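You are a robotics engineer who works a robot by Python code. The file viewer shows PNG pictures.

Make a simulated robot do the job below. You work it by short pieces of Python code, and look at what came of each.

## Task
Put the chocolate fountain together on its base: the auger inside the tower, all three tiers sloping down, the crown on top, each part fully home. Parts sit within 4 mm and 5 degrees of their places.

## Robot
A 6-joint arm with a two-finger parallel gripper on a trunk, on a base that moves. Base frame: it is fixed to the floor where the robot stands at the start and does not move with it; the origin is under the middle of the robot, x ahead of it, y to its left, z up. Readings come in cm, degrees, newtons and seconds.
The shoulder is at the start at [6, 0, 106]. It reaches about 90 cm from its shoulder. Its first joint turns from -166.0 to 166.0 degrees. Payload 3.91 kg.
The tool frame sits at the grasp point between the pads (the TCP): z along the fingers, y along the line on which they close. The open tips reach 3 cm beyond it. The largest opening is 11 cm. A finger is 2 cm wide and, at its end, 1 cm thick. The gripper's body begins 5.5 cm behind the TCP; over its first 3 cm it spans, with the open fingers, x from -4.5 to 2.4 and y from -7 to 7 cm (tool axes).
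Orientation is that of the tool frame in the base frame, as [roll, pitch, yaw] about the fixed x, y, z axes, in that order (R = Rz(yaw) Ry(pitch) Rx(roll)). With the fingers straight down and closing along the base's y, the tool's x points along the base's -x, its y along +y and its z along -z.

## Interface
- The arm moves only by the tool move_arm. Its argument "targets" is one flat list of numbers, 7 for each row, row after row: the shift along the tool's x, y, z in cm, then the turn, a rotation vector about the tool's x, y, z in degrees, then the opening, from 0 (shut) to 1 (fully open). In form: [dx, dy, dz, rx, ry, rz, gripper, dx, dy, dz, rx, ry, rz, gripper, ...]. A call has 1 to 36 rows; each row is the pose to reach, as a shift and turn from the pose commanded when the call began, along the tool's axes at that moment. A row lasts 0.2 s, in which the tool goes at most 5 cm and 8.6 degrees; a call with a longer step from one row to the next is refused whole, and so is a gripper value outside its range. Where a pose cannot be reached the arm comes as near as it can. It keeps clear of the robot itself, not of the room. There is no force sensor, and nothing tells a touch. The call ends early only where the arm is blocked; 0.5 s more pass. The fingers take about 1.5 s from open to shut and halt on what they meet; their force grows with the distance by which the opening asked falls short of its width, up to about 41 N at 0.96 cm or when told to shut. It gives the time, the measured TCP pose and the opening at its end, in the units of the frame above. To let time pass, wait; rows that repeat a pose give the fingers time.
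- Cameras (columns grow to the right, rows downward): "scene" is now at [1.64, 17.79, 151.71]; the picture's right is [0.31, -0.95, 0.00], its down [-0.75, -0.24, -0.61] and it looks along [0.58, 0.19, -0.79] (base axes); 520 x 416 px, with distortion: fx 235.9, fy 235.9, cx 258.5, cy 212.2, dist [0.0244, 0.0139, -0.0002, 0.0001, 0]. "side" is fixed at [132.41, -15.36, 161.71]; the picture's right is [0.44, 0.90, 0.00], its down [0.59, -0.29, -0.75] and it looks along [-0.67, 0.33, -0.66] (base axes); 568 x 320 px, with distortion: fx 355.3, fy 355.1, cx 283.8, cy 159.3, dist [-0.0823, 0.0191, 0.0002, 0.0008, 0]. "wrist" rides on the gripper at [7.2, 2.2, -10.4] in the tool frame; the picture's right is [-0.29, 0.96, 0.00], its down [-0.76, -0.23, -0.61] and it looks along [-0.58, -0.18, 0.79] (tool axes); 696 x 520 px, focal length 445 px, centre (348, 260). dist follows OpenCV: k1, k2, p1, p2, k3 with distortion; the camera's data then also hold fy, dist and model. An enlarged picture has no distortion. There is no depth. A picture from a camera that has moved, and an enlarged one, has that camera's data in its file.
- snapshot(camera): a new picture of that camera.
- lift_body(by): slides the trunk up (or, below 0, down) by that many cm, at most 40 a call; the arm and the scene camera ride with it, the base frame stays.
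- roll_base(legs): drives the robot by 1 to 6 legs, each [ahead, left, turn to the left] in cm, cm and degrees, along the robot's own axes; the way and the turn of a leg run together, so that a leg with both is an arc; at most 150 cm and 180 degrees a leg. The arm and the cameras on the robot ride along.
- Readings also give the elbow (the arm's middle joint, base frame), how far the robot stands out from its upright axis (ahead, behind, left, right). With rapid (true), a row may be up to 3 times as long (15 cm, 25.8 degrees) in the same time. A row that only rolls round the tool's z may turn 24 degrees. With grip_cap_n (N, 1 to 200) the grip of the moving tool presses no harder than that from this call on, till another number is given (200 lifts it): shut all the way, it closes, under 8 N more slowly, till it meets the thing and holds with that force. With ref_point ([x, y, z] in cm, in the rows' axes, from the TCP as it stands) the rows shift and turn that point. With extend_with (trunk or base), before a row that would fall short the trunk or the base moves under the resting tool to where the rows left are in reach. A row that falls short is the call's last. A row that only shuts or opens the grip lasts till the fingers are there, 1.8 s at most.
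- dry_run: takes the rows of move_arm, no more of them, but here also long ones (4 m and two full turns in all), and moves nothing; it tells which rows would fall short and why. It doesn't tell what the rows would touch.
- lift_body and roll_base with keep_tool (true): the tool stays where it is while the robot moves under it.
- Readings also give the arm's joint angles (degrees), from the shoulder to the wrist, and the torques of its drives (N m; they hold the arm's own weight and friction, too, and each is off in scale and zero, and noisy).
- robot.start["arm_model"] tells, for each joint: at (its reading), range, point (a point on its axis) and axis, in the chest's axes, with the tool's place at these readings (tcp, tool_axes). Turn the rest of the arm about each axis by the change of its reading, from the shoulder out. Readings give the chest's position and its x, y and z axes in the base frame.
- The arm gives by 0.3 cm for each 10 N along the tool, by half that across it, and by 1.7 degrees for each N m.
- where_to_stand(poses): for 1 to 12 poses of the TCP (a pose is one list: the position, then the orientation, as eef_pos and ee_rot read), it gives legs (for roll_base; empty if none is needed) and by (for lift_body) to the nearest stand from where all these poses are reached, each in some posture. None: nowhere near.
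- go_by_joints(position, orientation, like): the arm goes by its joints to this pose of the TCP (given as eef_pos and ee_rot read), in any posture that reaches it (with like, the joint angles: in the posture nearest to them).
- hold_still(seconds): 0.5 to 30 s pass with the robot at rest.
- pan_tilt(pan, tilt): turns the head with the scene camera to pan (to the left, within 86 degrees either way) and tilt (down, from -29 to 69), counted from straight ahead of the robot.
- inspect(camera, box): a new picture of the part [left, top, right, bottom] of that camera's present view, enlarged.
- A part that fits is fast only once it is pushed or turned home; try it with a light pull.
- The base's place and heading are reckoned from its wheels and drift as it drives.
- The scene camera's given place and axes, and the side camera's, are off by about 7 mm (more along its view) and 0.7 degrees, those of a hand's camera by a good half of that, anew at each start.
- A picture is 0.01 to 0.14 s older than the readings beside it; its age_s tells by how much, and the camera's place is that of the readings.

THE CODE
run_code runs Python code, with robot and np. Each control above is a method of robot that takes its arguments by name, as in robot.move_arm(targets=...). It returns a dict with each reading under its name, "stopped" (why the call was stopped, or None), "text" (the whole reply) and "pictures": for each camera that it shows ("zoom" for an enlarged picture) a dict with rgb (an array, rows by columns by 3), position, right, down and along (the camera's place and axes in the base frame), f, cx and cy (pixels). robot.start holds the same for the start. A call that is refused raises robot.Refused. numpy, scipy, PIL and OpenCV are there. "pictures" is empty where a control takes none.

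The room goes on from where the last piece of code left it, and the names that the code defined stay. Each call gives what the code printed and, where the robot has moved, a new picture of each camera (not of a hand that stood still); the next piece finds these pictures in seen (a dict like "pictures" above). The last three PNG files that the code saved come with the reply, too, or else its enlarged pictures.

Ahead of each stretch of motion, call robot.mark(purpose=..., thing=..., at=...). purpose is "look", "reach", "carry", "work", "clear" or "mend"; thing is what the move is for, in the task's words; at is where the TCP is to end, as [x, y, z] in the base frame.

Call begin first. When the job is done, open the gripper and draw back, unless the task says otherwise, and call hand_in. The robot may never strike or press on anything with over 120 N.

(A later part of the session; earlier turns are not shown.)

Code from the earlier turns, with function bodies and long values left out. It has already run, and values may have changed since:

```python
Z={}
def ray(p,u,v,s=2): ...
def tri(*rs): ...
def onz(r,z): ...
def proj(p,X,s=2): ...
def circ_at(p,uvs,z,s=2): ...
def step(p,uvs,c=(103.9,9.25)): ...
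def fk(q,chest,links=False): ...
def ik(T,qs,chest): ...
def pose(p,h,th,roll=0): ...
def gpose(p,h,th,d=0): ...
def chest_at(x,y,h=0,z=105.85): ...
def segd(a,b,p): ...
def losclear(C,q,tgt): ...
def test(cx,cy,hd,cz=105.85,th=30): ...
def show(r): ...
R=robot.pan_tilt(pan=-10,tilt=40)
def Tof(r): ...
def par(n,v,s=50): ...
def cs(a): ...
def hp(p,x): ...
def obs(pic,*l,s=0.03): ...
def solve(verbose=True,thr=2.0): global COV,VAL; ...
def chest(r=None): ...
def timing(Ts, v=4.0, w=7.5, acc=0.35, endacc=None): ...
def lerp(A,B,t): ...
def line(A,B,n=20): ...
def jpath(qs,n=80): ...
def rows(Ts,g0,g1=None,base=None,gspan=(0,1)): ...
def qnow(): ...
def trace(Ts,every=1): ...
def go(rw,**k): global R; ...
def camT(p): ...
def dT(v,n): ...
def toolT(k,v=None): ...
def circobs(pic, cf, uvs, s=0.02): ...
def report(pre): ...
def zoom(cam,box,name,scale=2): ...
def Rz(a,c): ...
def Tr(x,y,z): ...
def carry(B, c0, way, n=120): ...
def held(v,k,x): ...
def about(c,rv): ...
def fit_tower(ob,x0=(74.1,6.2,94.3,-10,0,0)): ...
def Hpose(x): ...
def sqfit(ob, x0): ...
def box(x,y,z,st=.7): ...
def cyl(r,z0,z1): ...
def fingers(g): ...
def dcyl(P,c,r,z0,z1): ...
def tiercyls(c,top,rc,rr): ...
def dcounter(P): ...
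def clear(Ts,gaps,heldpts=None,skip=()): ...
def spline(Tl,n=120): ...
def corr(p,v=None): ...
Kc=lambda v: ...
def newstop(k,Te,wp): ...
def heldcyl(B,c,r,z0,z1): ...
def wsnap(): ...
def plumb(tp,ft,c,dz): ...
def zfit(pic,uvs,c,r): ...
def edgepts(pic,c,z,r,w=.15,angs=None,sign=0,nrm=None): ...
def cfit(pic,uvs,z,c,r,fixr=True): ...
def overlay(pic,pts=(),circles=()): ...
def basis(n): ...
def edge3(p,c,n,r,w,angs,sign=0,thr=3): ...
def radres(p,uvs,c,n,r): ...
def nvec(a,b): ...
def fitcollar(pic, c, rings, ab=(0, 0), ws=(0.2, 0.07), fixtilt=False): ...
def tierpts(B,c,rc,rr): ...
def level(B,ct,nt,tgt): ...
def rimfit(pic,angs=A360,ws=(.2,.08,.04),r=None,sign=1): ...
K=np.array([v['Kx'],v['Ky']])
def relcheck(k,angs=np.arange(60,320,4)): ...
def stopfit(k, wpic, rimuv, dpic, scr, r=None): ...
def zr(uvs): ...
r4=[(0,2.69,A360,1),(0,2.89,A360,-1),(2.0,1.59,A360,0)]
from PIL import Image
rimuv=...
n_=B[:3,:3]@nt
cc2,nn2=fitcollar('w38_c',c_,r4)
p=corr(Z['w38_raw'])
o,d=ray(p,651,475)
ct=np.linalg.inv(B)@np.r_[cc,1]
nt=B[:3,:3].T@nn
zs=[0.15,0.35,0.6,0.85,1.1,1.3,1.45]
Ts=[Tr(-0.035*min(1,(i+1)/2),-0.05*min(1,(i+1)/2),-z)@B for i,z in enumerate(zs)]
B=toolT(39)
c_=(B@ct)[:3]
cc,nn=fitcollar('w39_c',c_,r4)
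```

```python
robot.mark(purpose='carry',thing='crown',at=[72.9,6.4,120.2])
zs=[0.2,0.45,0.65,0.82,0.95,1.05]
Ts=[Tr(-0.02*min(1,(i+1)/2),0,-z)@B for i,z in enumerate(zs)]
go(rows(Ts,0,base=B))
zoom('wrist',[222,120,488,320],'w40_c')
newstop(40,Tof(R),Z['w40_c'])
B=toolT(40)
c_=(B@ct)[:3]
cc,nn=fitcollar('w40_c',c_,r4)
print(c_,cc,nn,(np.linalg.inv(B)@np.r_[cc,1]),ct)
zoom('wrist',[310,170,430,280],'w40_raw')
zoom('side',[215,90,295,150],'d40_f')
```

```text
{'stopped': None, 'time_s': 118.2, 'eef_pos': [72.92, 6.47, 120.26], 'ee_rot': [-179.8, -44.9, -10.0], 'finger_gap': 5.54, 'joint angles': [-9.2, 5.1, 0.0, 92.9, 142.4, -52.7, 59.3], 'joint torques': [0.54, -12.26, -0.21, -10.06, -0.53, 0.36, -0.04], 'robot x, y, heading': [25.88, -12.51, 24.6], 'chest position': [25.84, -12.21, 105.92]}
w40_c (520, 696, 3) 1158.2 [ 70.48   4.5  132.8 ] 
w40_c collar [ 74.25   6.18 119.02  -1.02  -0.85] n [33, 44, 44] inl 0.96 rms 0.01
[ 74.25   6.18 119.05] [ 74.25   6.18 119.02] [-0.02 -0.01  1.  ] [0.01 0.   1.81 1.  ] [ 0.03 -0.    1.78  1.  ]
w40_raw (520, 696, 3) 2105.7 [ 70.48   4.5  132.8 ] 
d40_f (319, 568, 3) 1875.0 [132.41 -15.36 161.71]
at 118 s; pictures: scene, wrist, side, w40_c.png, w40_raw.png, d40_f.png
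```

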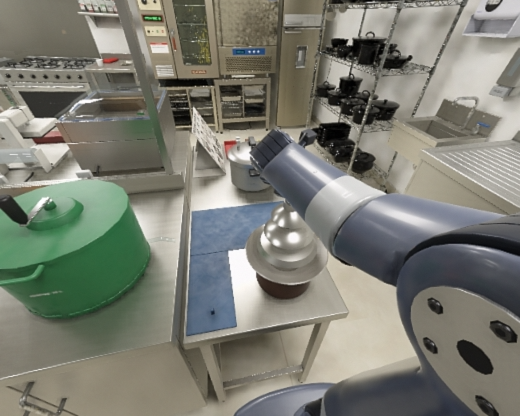

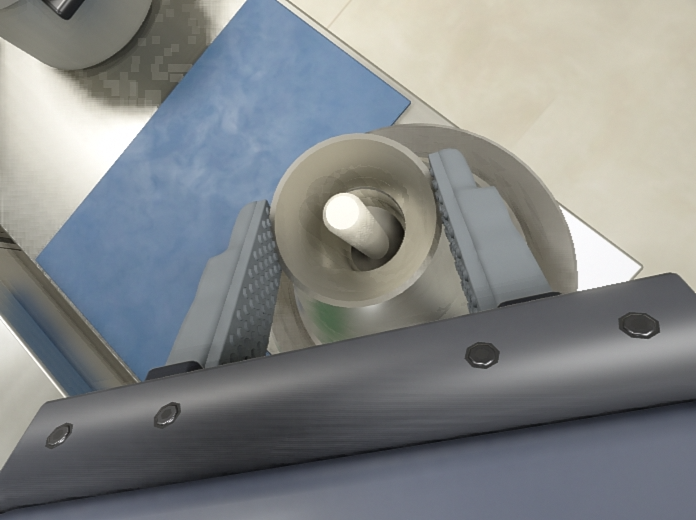

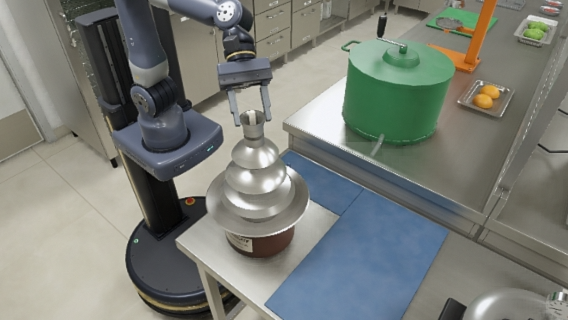

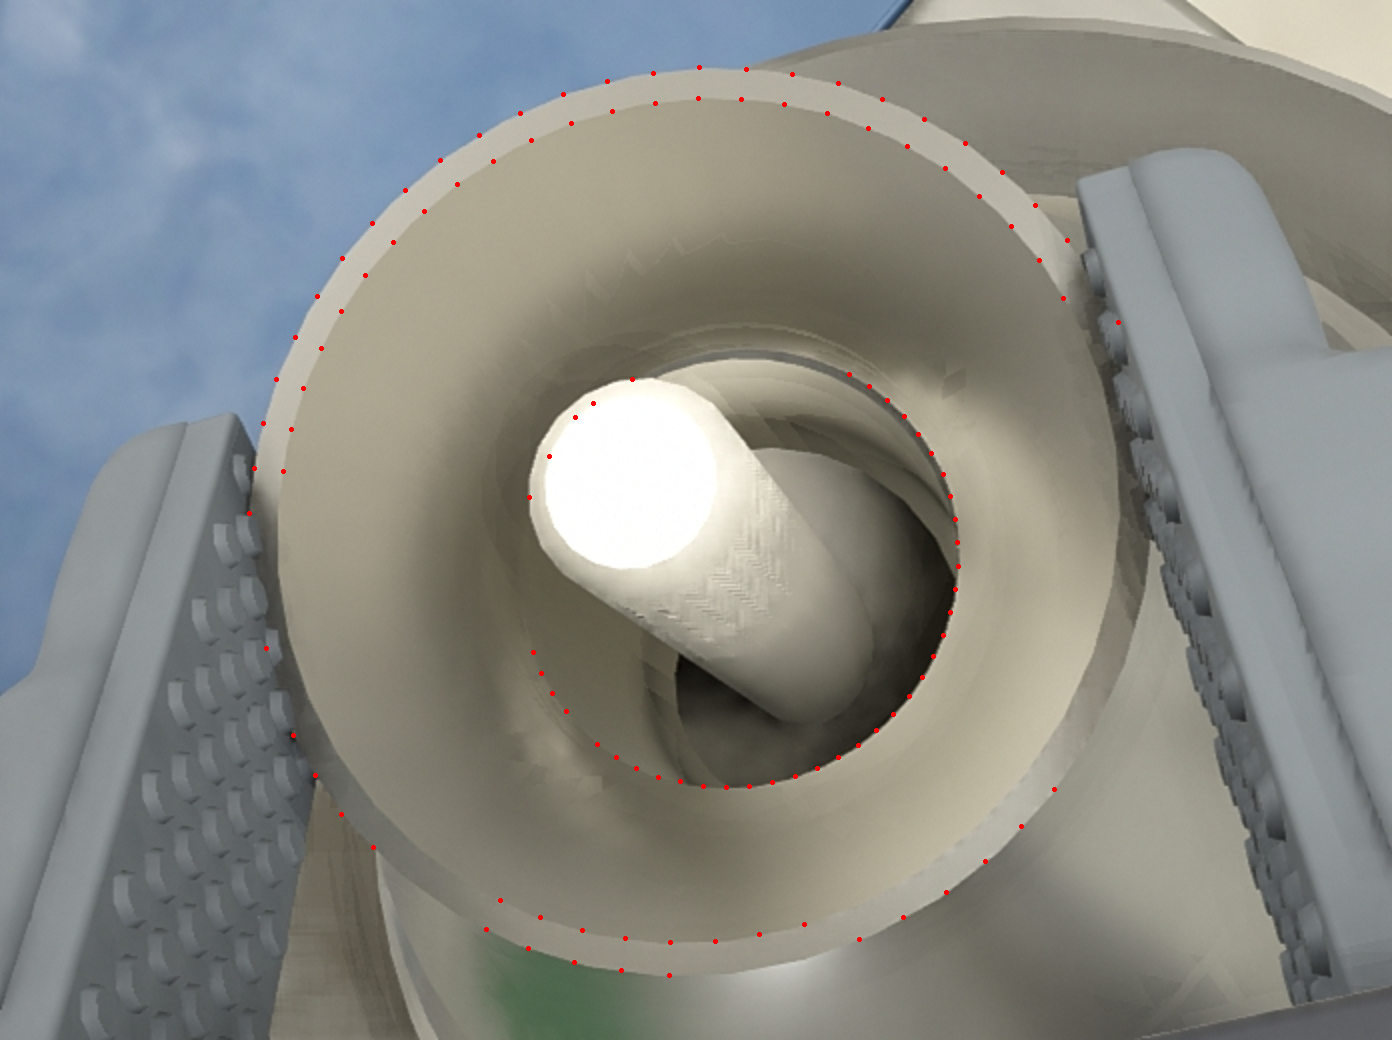

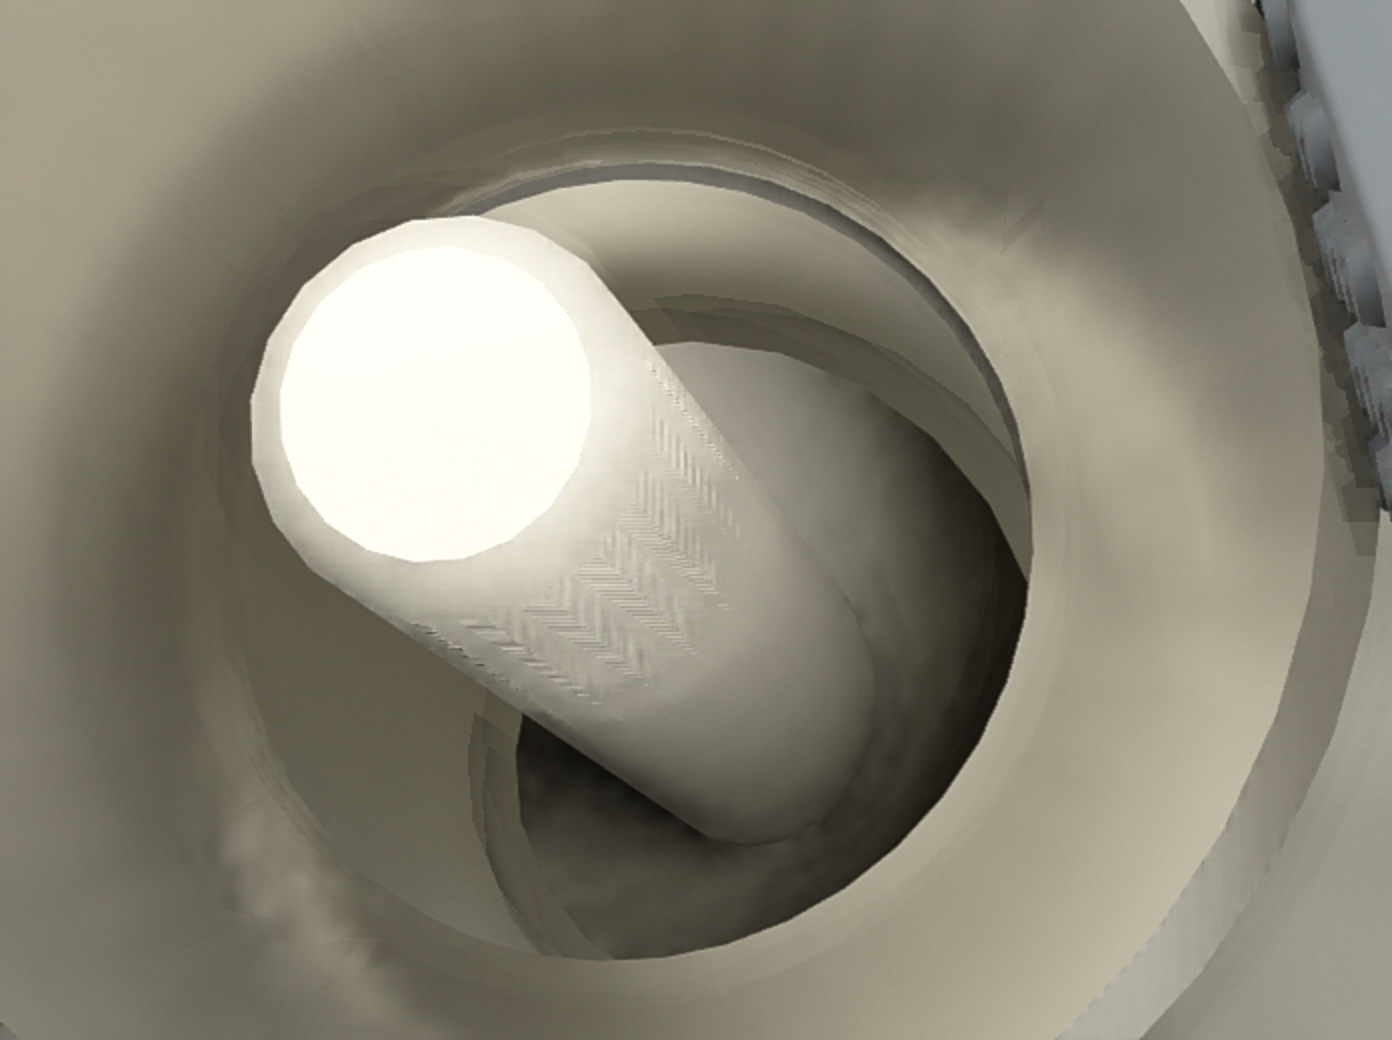

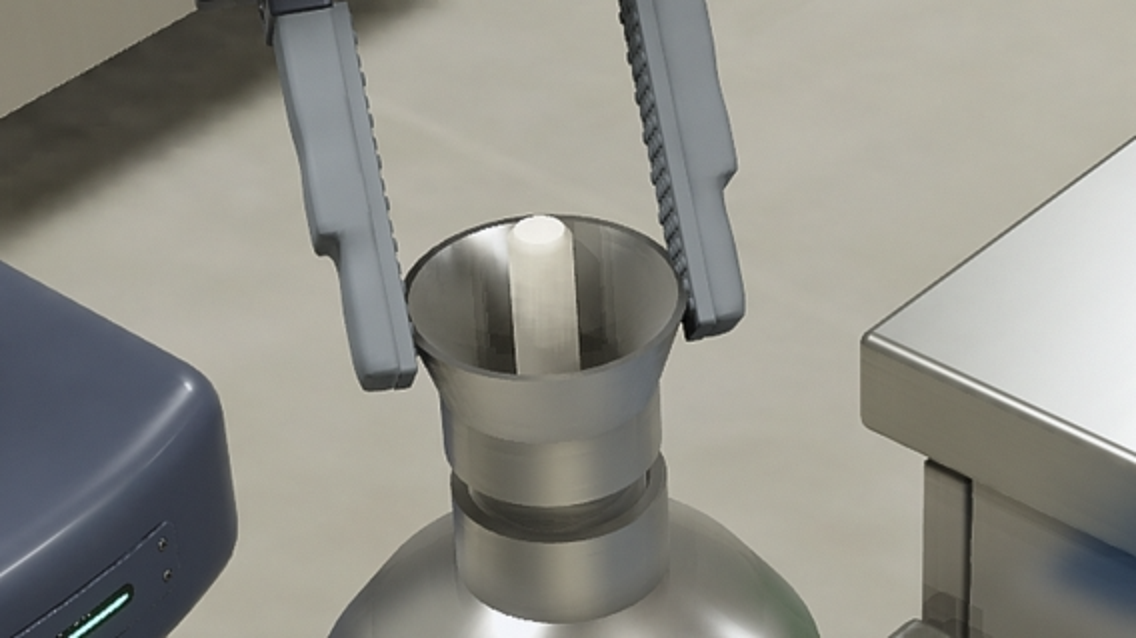

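```python
robot.mark(purpose='work',thing='crown',at=[72.9,6.45,120.2])
Ts=[Tr(-0.01,0,-z)@B for z in (0.12,0.22)]
go(rows(Ts,0,base=B))
zoom('wrist',[222,120,488,320],'w41_c')
newstop(41,Tof(R),Z['w41_c'])
B=toolT(41)
zoom('wrist',[310,170,430,280],'w41_raw')
zoom('side',[215,90,295,150],'d41_f')
```

```text
{'stopped': None, 'time_s': 118.8, 'eef_pos': [72.89, 6.46, 120.25], 'ee_rot': [-179.7, -45.3, -10.1], 'finger_gap': 5.54, 'joint angles': [-9.3, 5.1, 0.0, 93.2, 142.0, -52.5, 59.7], 'joint torques': [-0.02, -8.41, -0.1, -6.15, 0.03, -0.21, 0.06], 'robot x, y, heading': [25.88, -12.51, 24.6], 'chest position': [25.82, -12.22, 105.93]}
w41_c (520, 696, 3) 1158.2 [ 70.27   4.76 132.78] 
w41_raw (520, 696, 3) 2105.7 [ 70.27   4.76 132.78] 
d41_f (319, 568, 3) 1875.0 [132.41 -15.36 161.71]
at 119 s; pictures: scene, wrist, side, w41_c.png, w41_raw.png, d41_f.png
```

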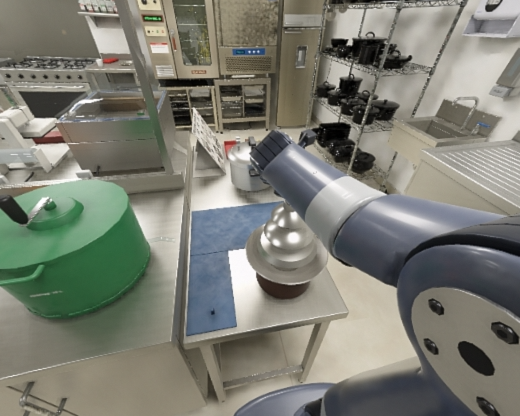

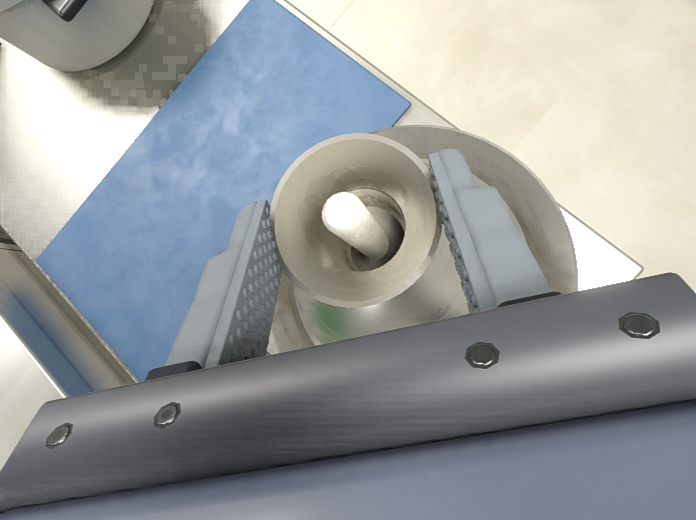

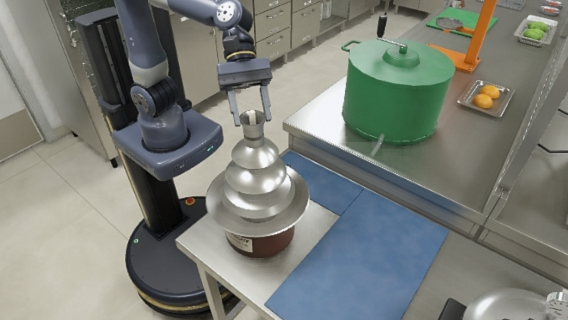

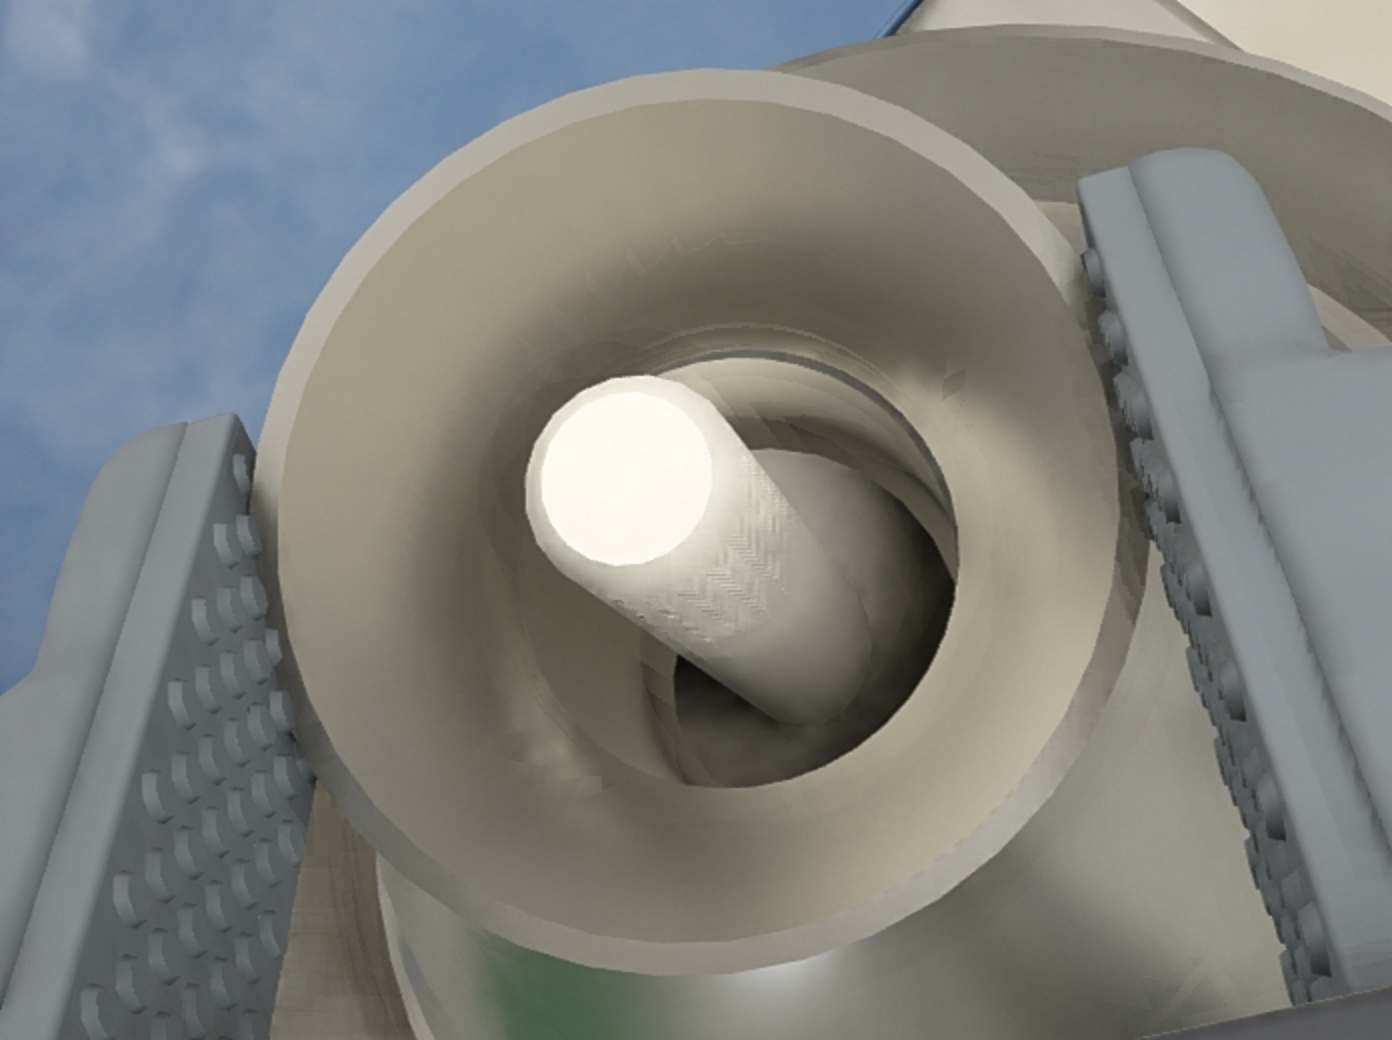

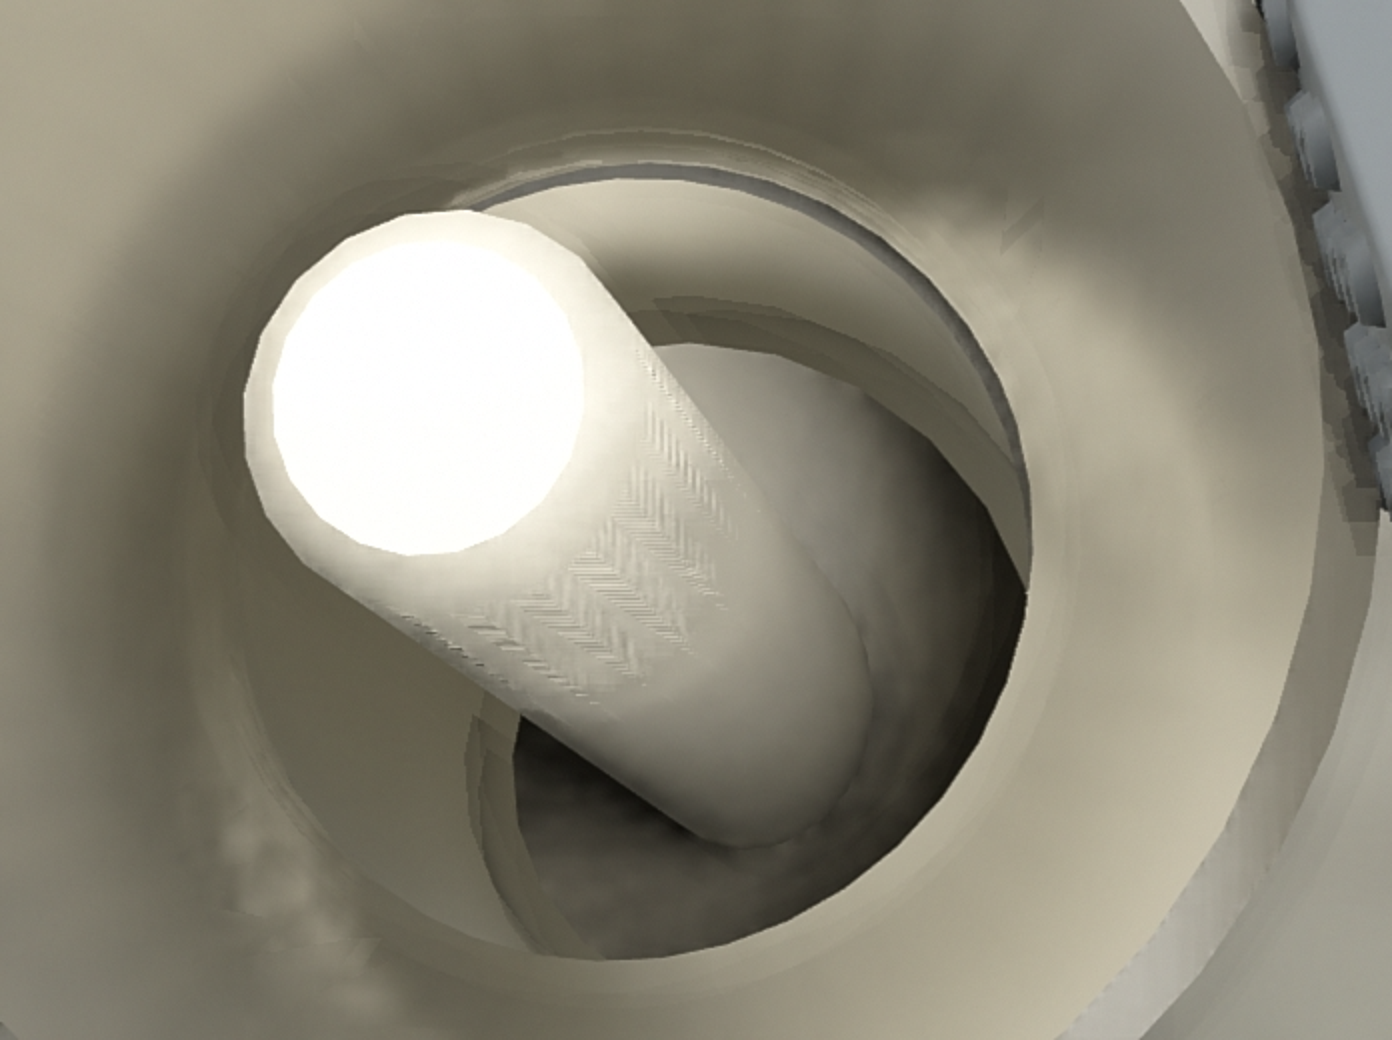

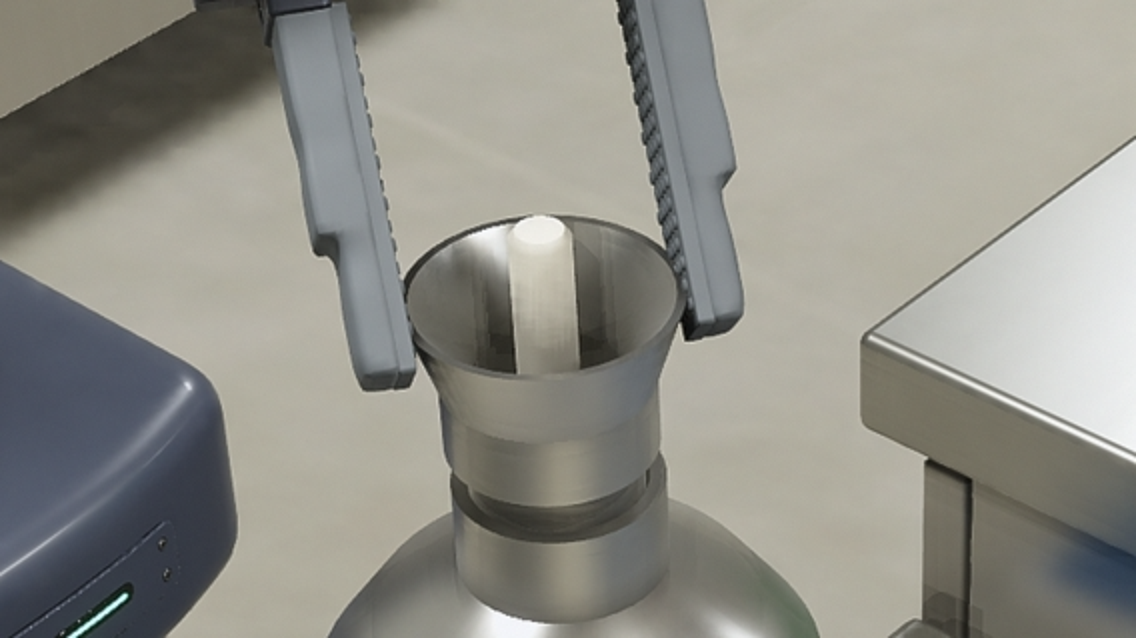

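```python
Out=B@Tr(0,0,-15)
ds=[0.6,1.8,3.6,6,8.6,11,13,14.4,15]
rw=[0,0,0,0,0,0,.73]
for i,d in enumerate(ds): rw+=[0,0,-d,0,0,0,.73+(1-.73)*(i+1)/len(ds)]
dr=robot.dry_run(targets=rw);print(dr['text'])
print(Out[:3,3])
```

```text
every row is in reach
[ 62.4    8.3  130.85]
at 119 s; pictures: scene, wrist, side
```

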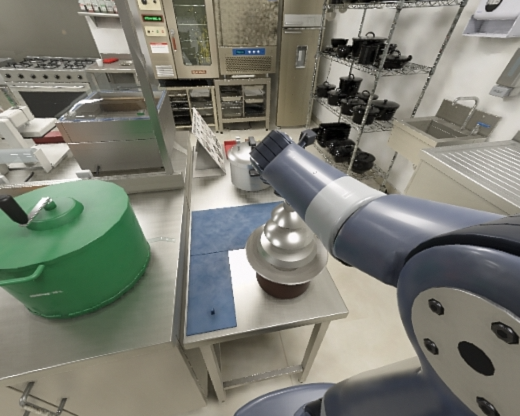

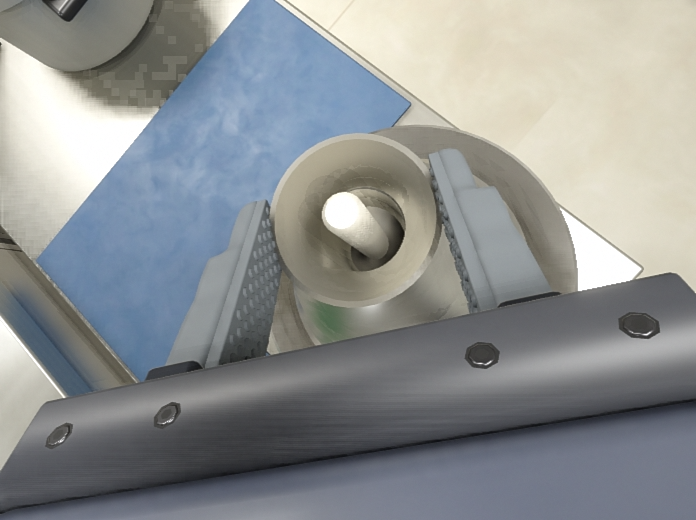

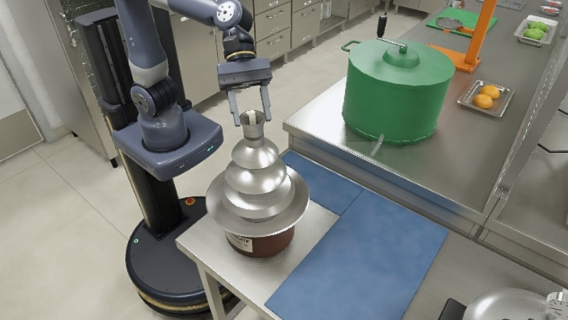

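```python
robot.mark(purpose='clear',thing='crown',at=[float(v) for v in Out[:3,3].round(1)])
go(rw)
zoom('side',[190,100,325,265],'d42_f')
zoom('side',[215,95,295,165],'d42_top')
zoom('scene',[230,170,345,305],'s42_f')
```

```text
{'stopped': None, 'time_s': 121.7, 'eef_pos': [62.47, 8.25, 130.66], 'ee_rot': [-179.9, -45.1, -10.1], 'finger_gap': 11.01, 'joint angles': [-25.6, -6.4, 0.0, 85.6, 141.0, -77.7, 61.0], 'joint torques': [-0.32, -5.89, -0.14, -11.03, -0.51, 0.29, 0.02], 'robot x, y, heading': [25.88, -12.51, 24.6], 'chest position': [25.83, -12.23, 105.91]}
d42_f (319, 568, 3) 678.7 [132.41 -15.36 161.71] 
d42_top (319, 568, 3) 1610.1 [132.41 -15.36 161.71] 
s42_f (417, 520, 3) 731.3 [ 22.7    1.5  153.51]
at 122 s; pictures: scene, wrist, side, d42_f.png, d42_top.png, s42_f.png
```

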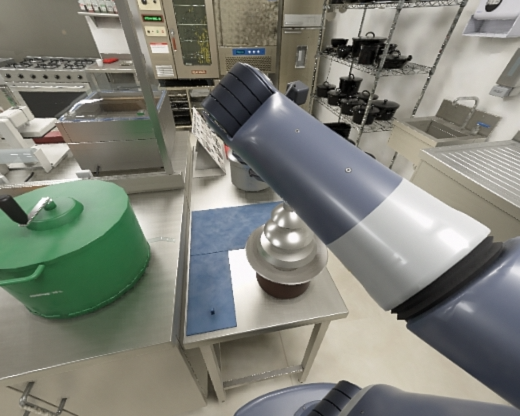

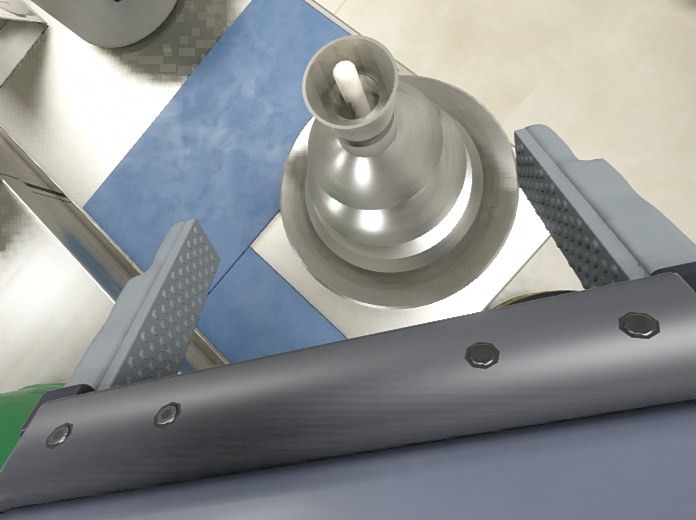

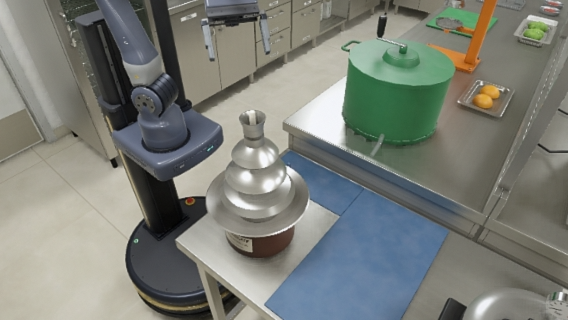

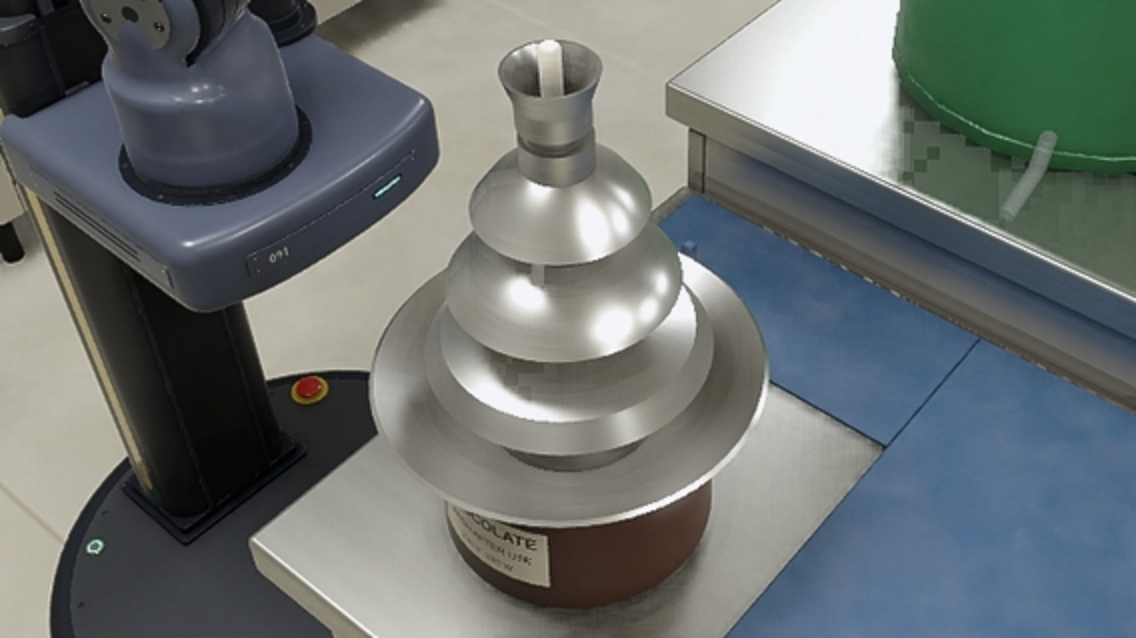

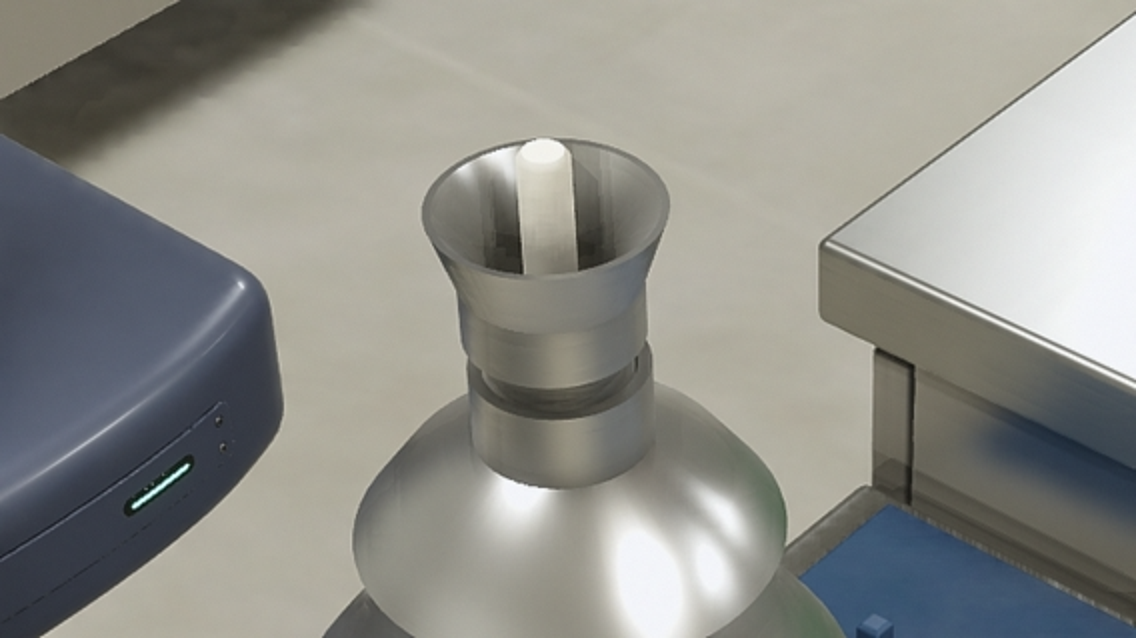

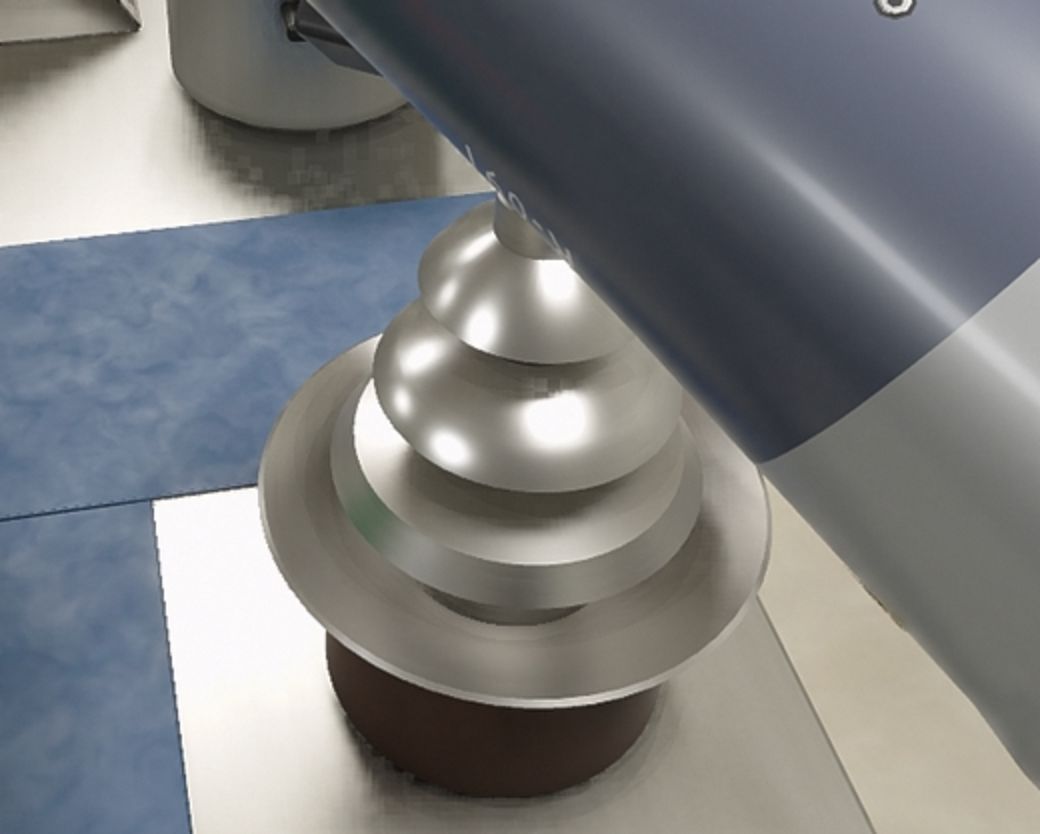

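```python
zoom('wrist',[290,25,410,165],'w42_c')
newstop(42,Tof(R),Z['w42_c'])
full=np.arange(0,360,8)
print([(d,r,len(a),s) for d,r,a,s in r4])
from PIL import ImageDraw
def ringdraw(name,rings,out):
    p=corr(Z[name]);im=Image.fromarray(p['rgb']);im=im.resize((im.width*2,im.height*2),Image.BICUBIC);d=ImageDraw.Draw(im)
    for z,r in rings:
        a=np.radians(full);X=np.c_[K[0]+r*np.cos(a),K[1]+r*np.sin(a),np.full(len(a),z)]
        for u,v in proj(p,X): d.ellipse([u-1.5,v-1.5,u+1.5,v+1.5],fill=(255,0,0))
    im.save(out)
ringdraw('w42_c',[(119.08,2.89),(120.6,0.5)],'w42_o.png')
ringdraw('d42_top',[(119.08,2.89),(120.6,0.5),(114.53,2.35)],'d42_o.png')
a=robot.start['pictures']['side']['rgb'];b=seen['side']['rgb']
Image.fromarray(np.vstack([a,b])).resize((1136,1280),Image.BICUBIC).save('cmp.png')
```

```text
w42_c (520, 696, 3) 1654.5 [ 59.82   6.47 143.16] 
[(0, 2.69, 60, 1), (0, 2.89, 60, -1), (2.0, 1.59, 60, 0)]
at 122 s; pictures: w42_o.png, d42_o.png, cmp.png
```

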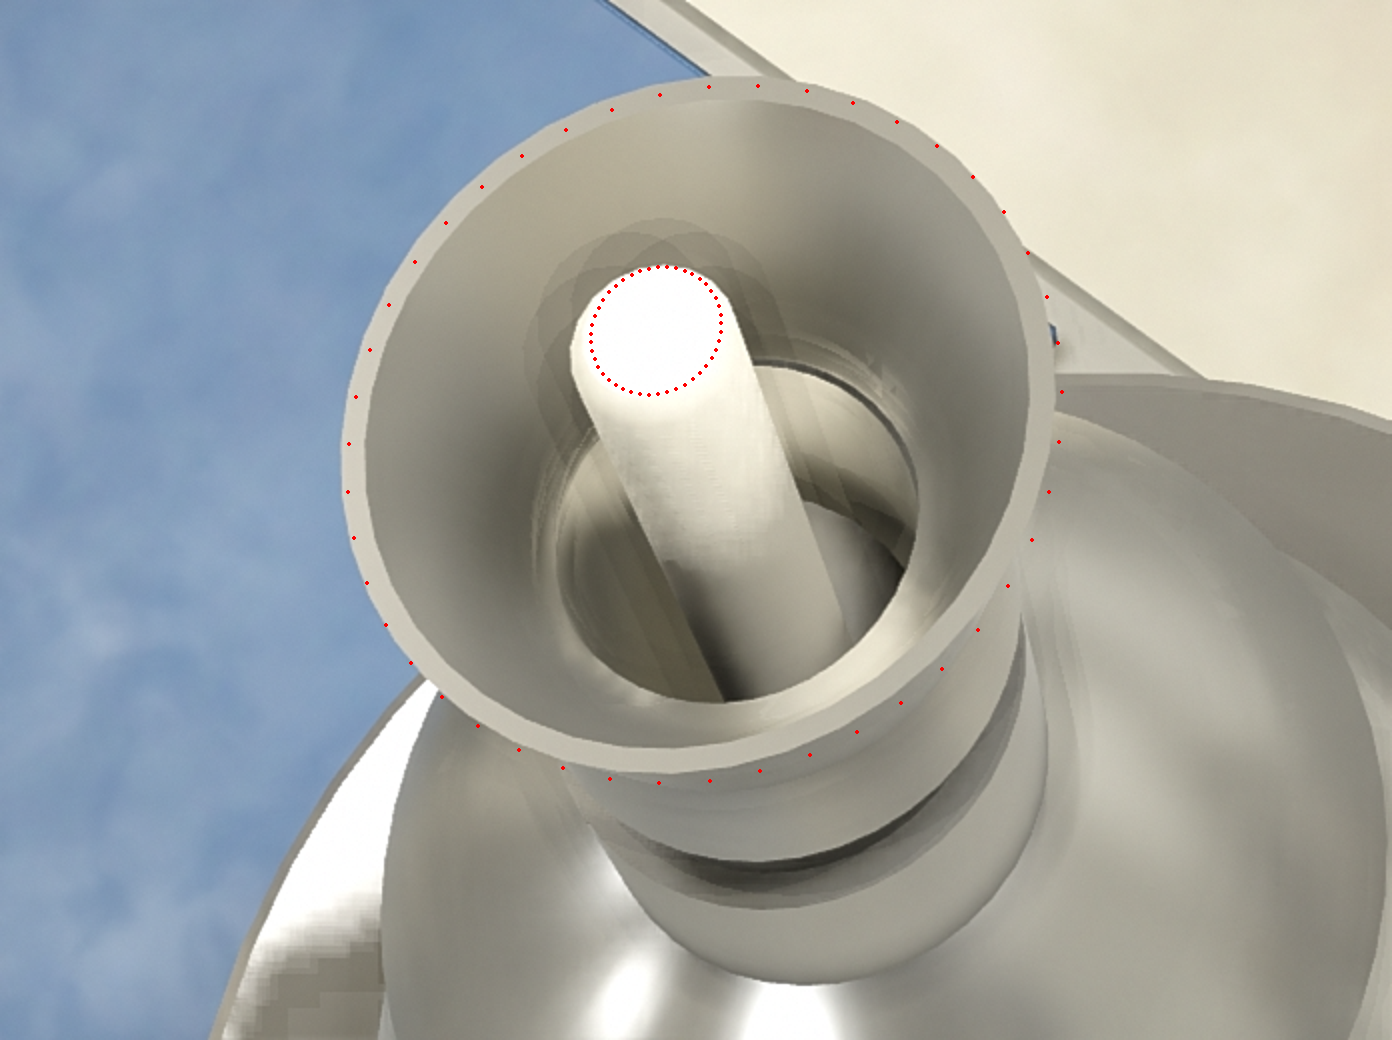

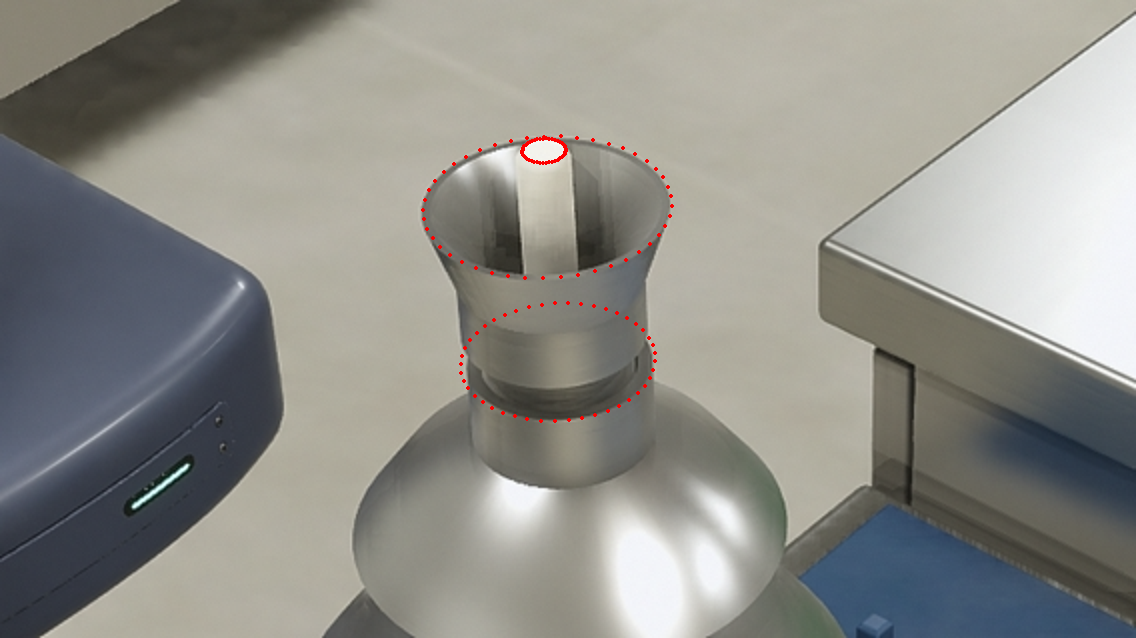

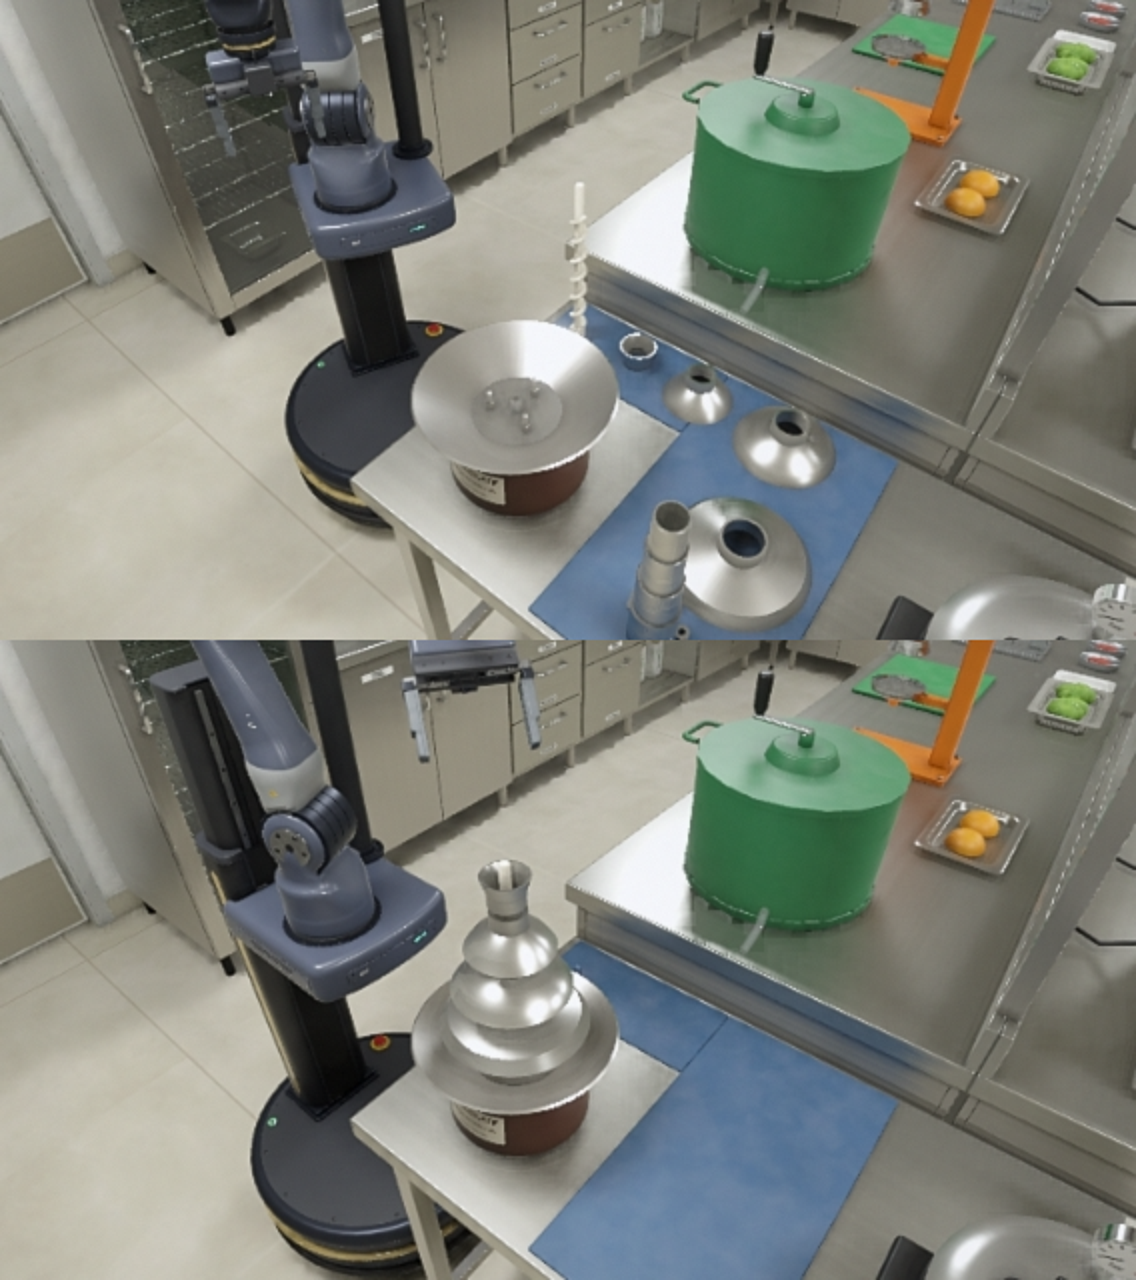

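Request:
hand_in()

```text
Handed in.
```

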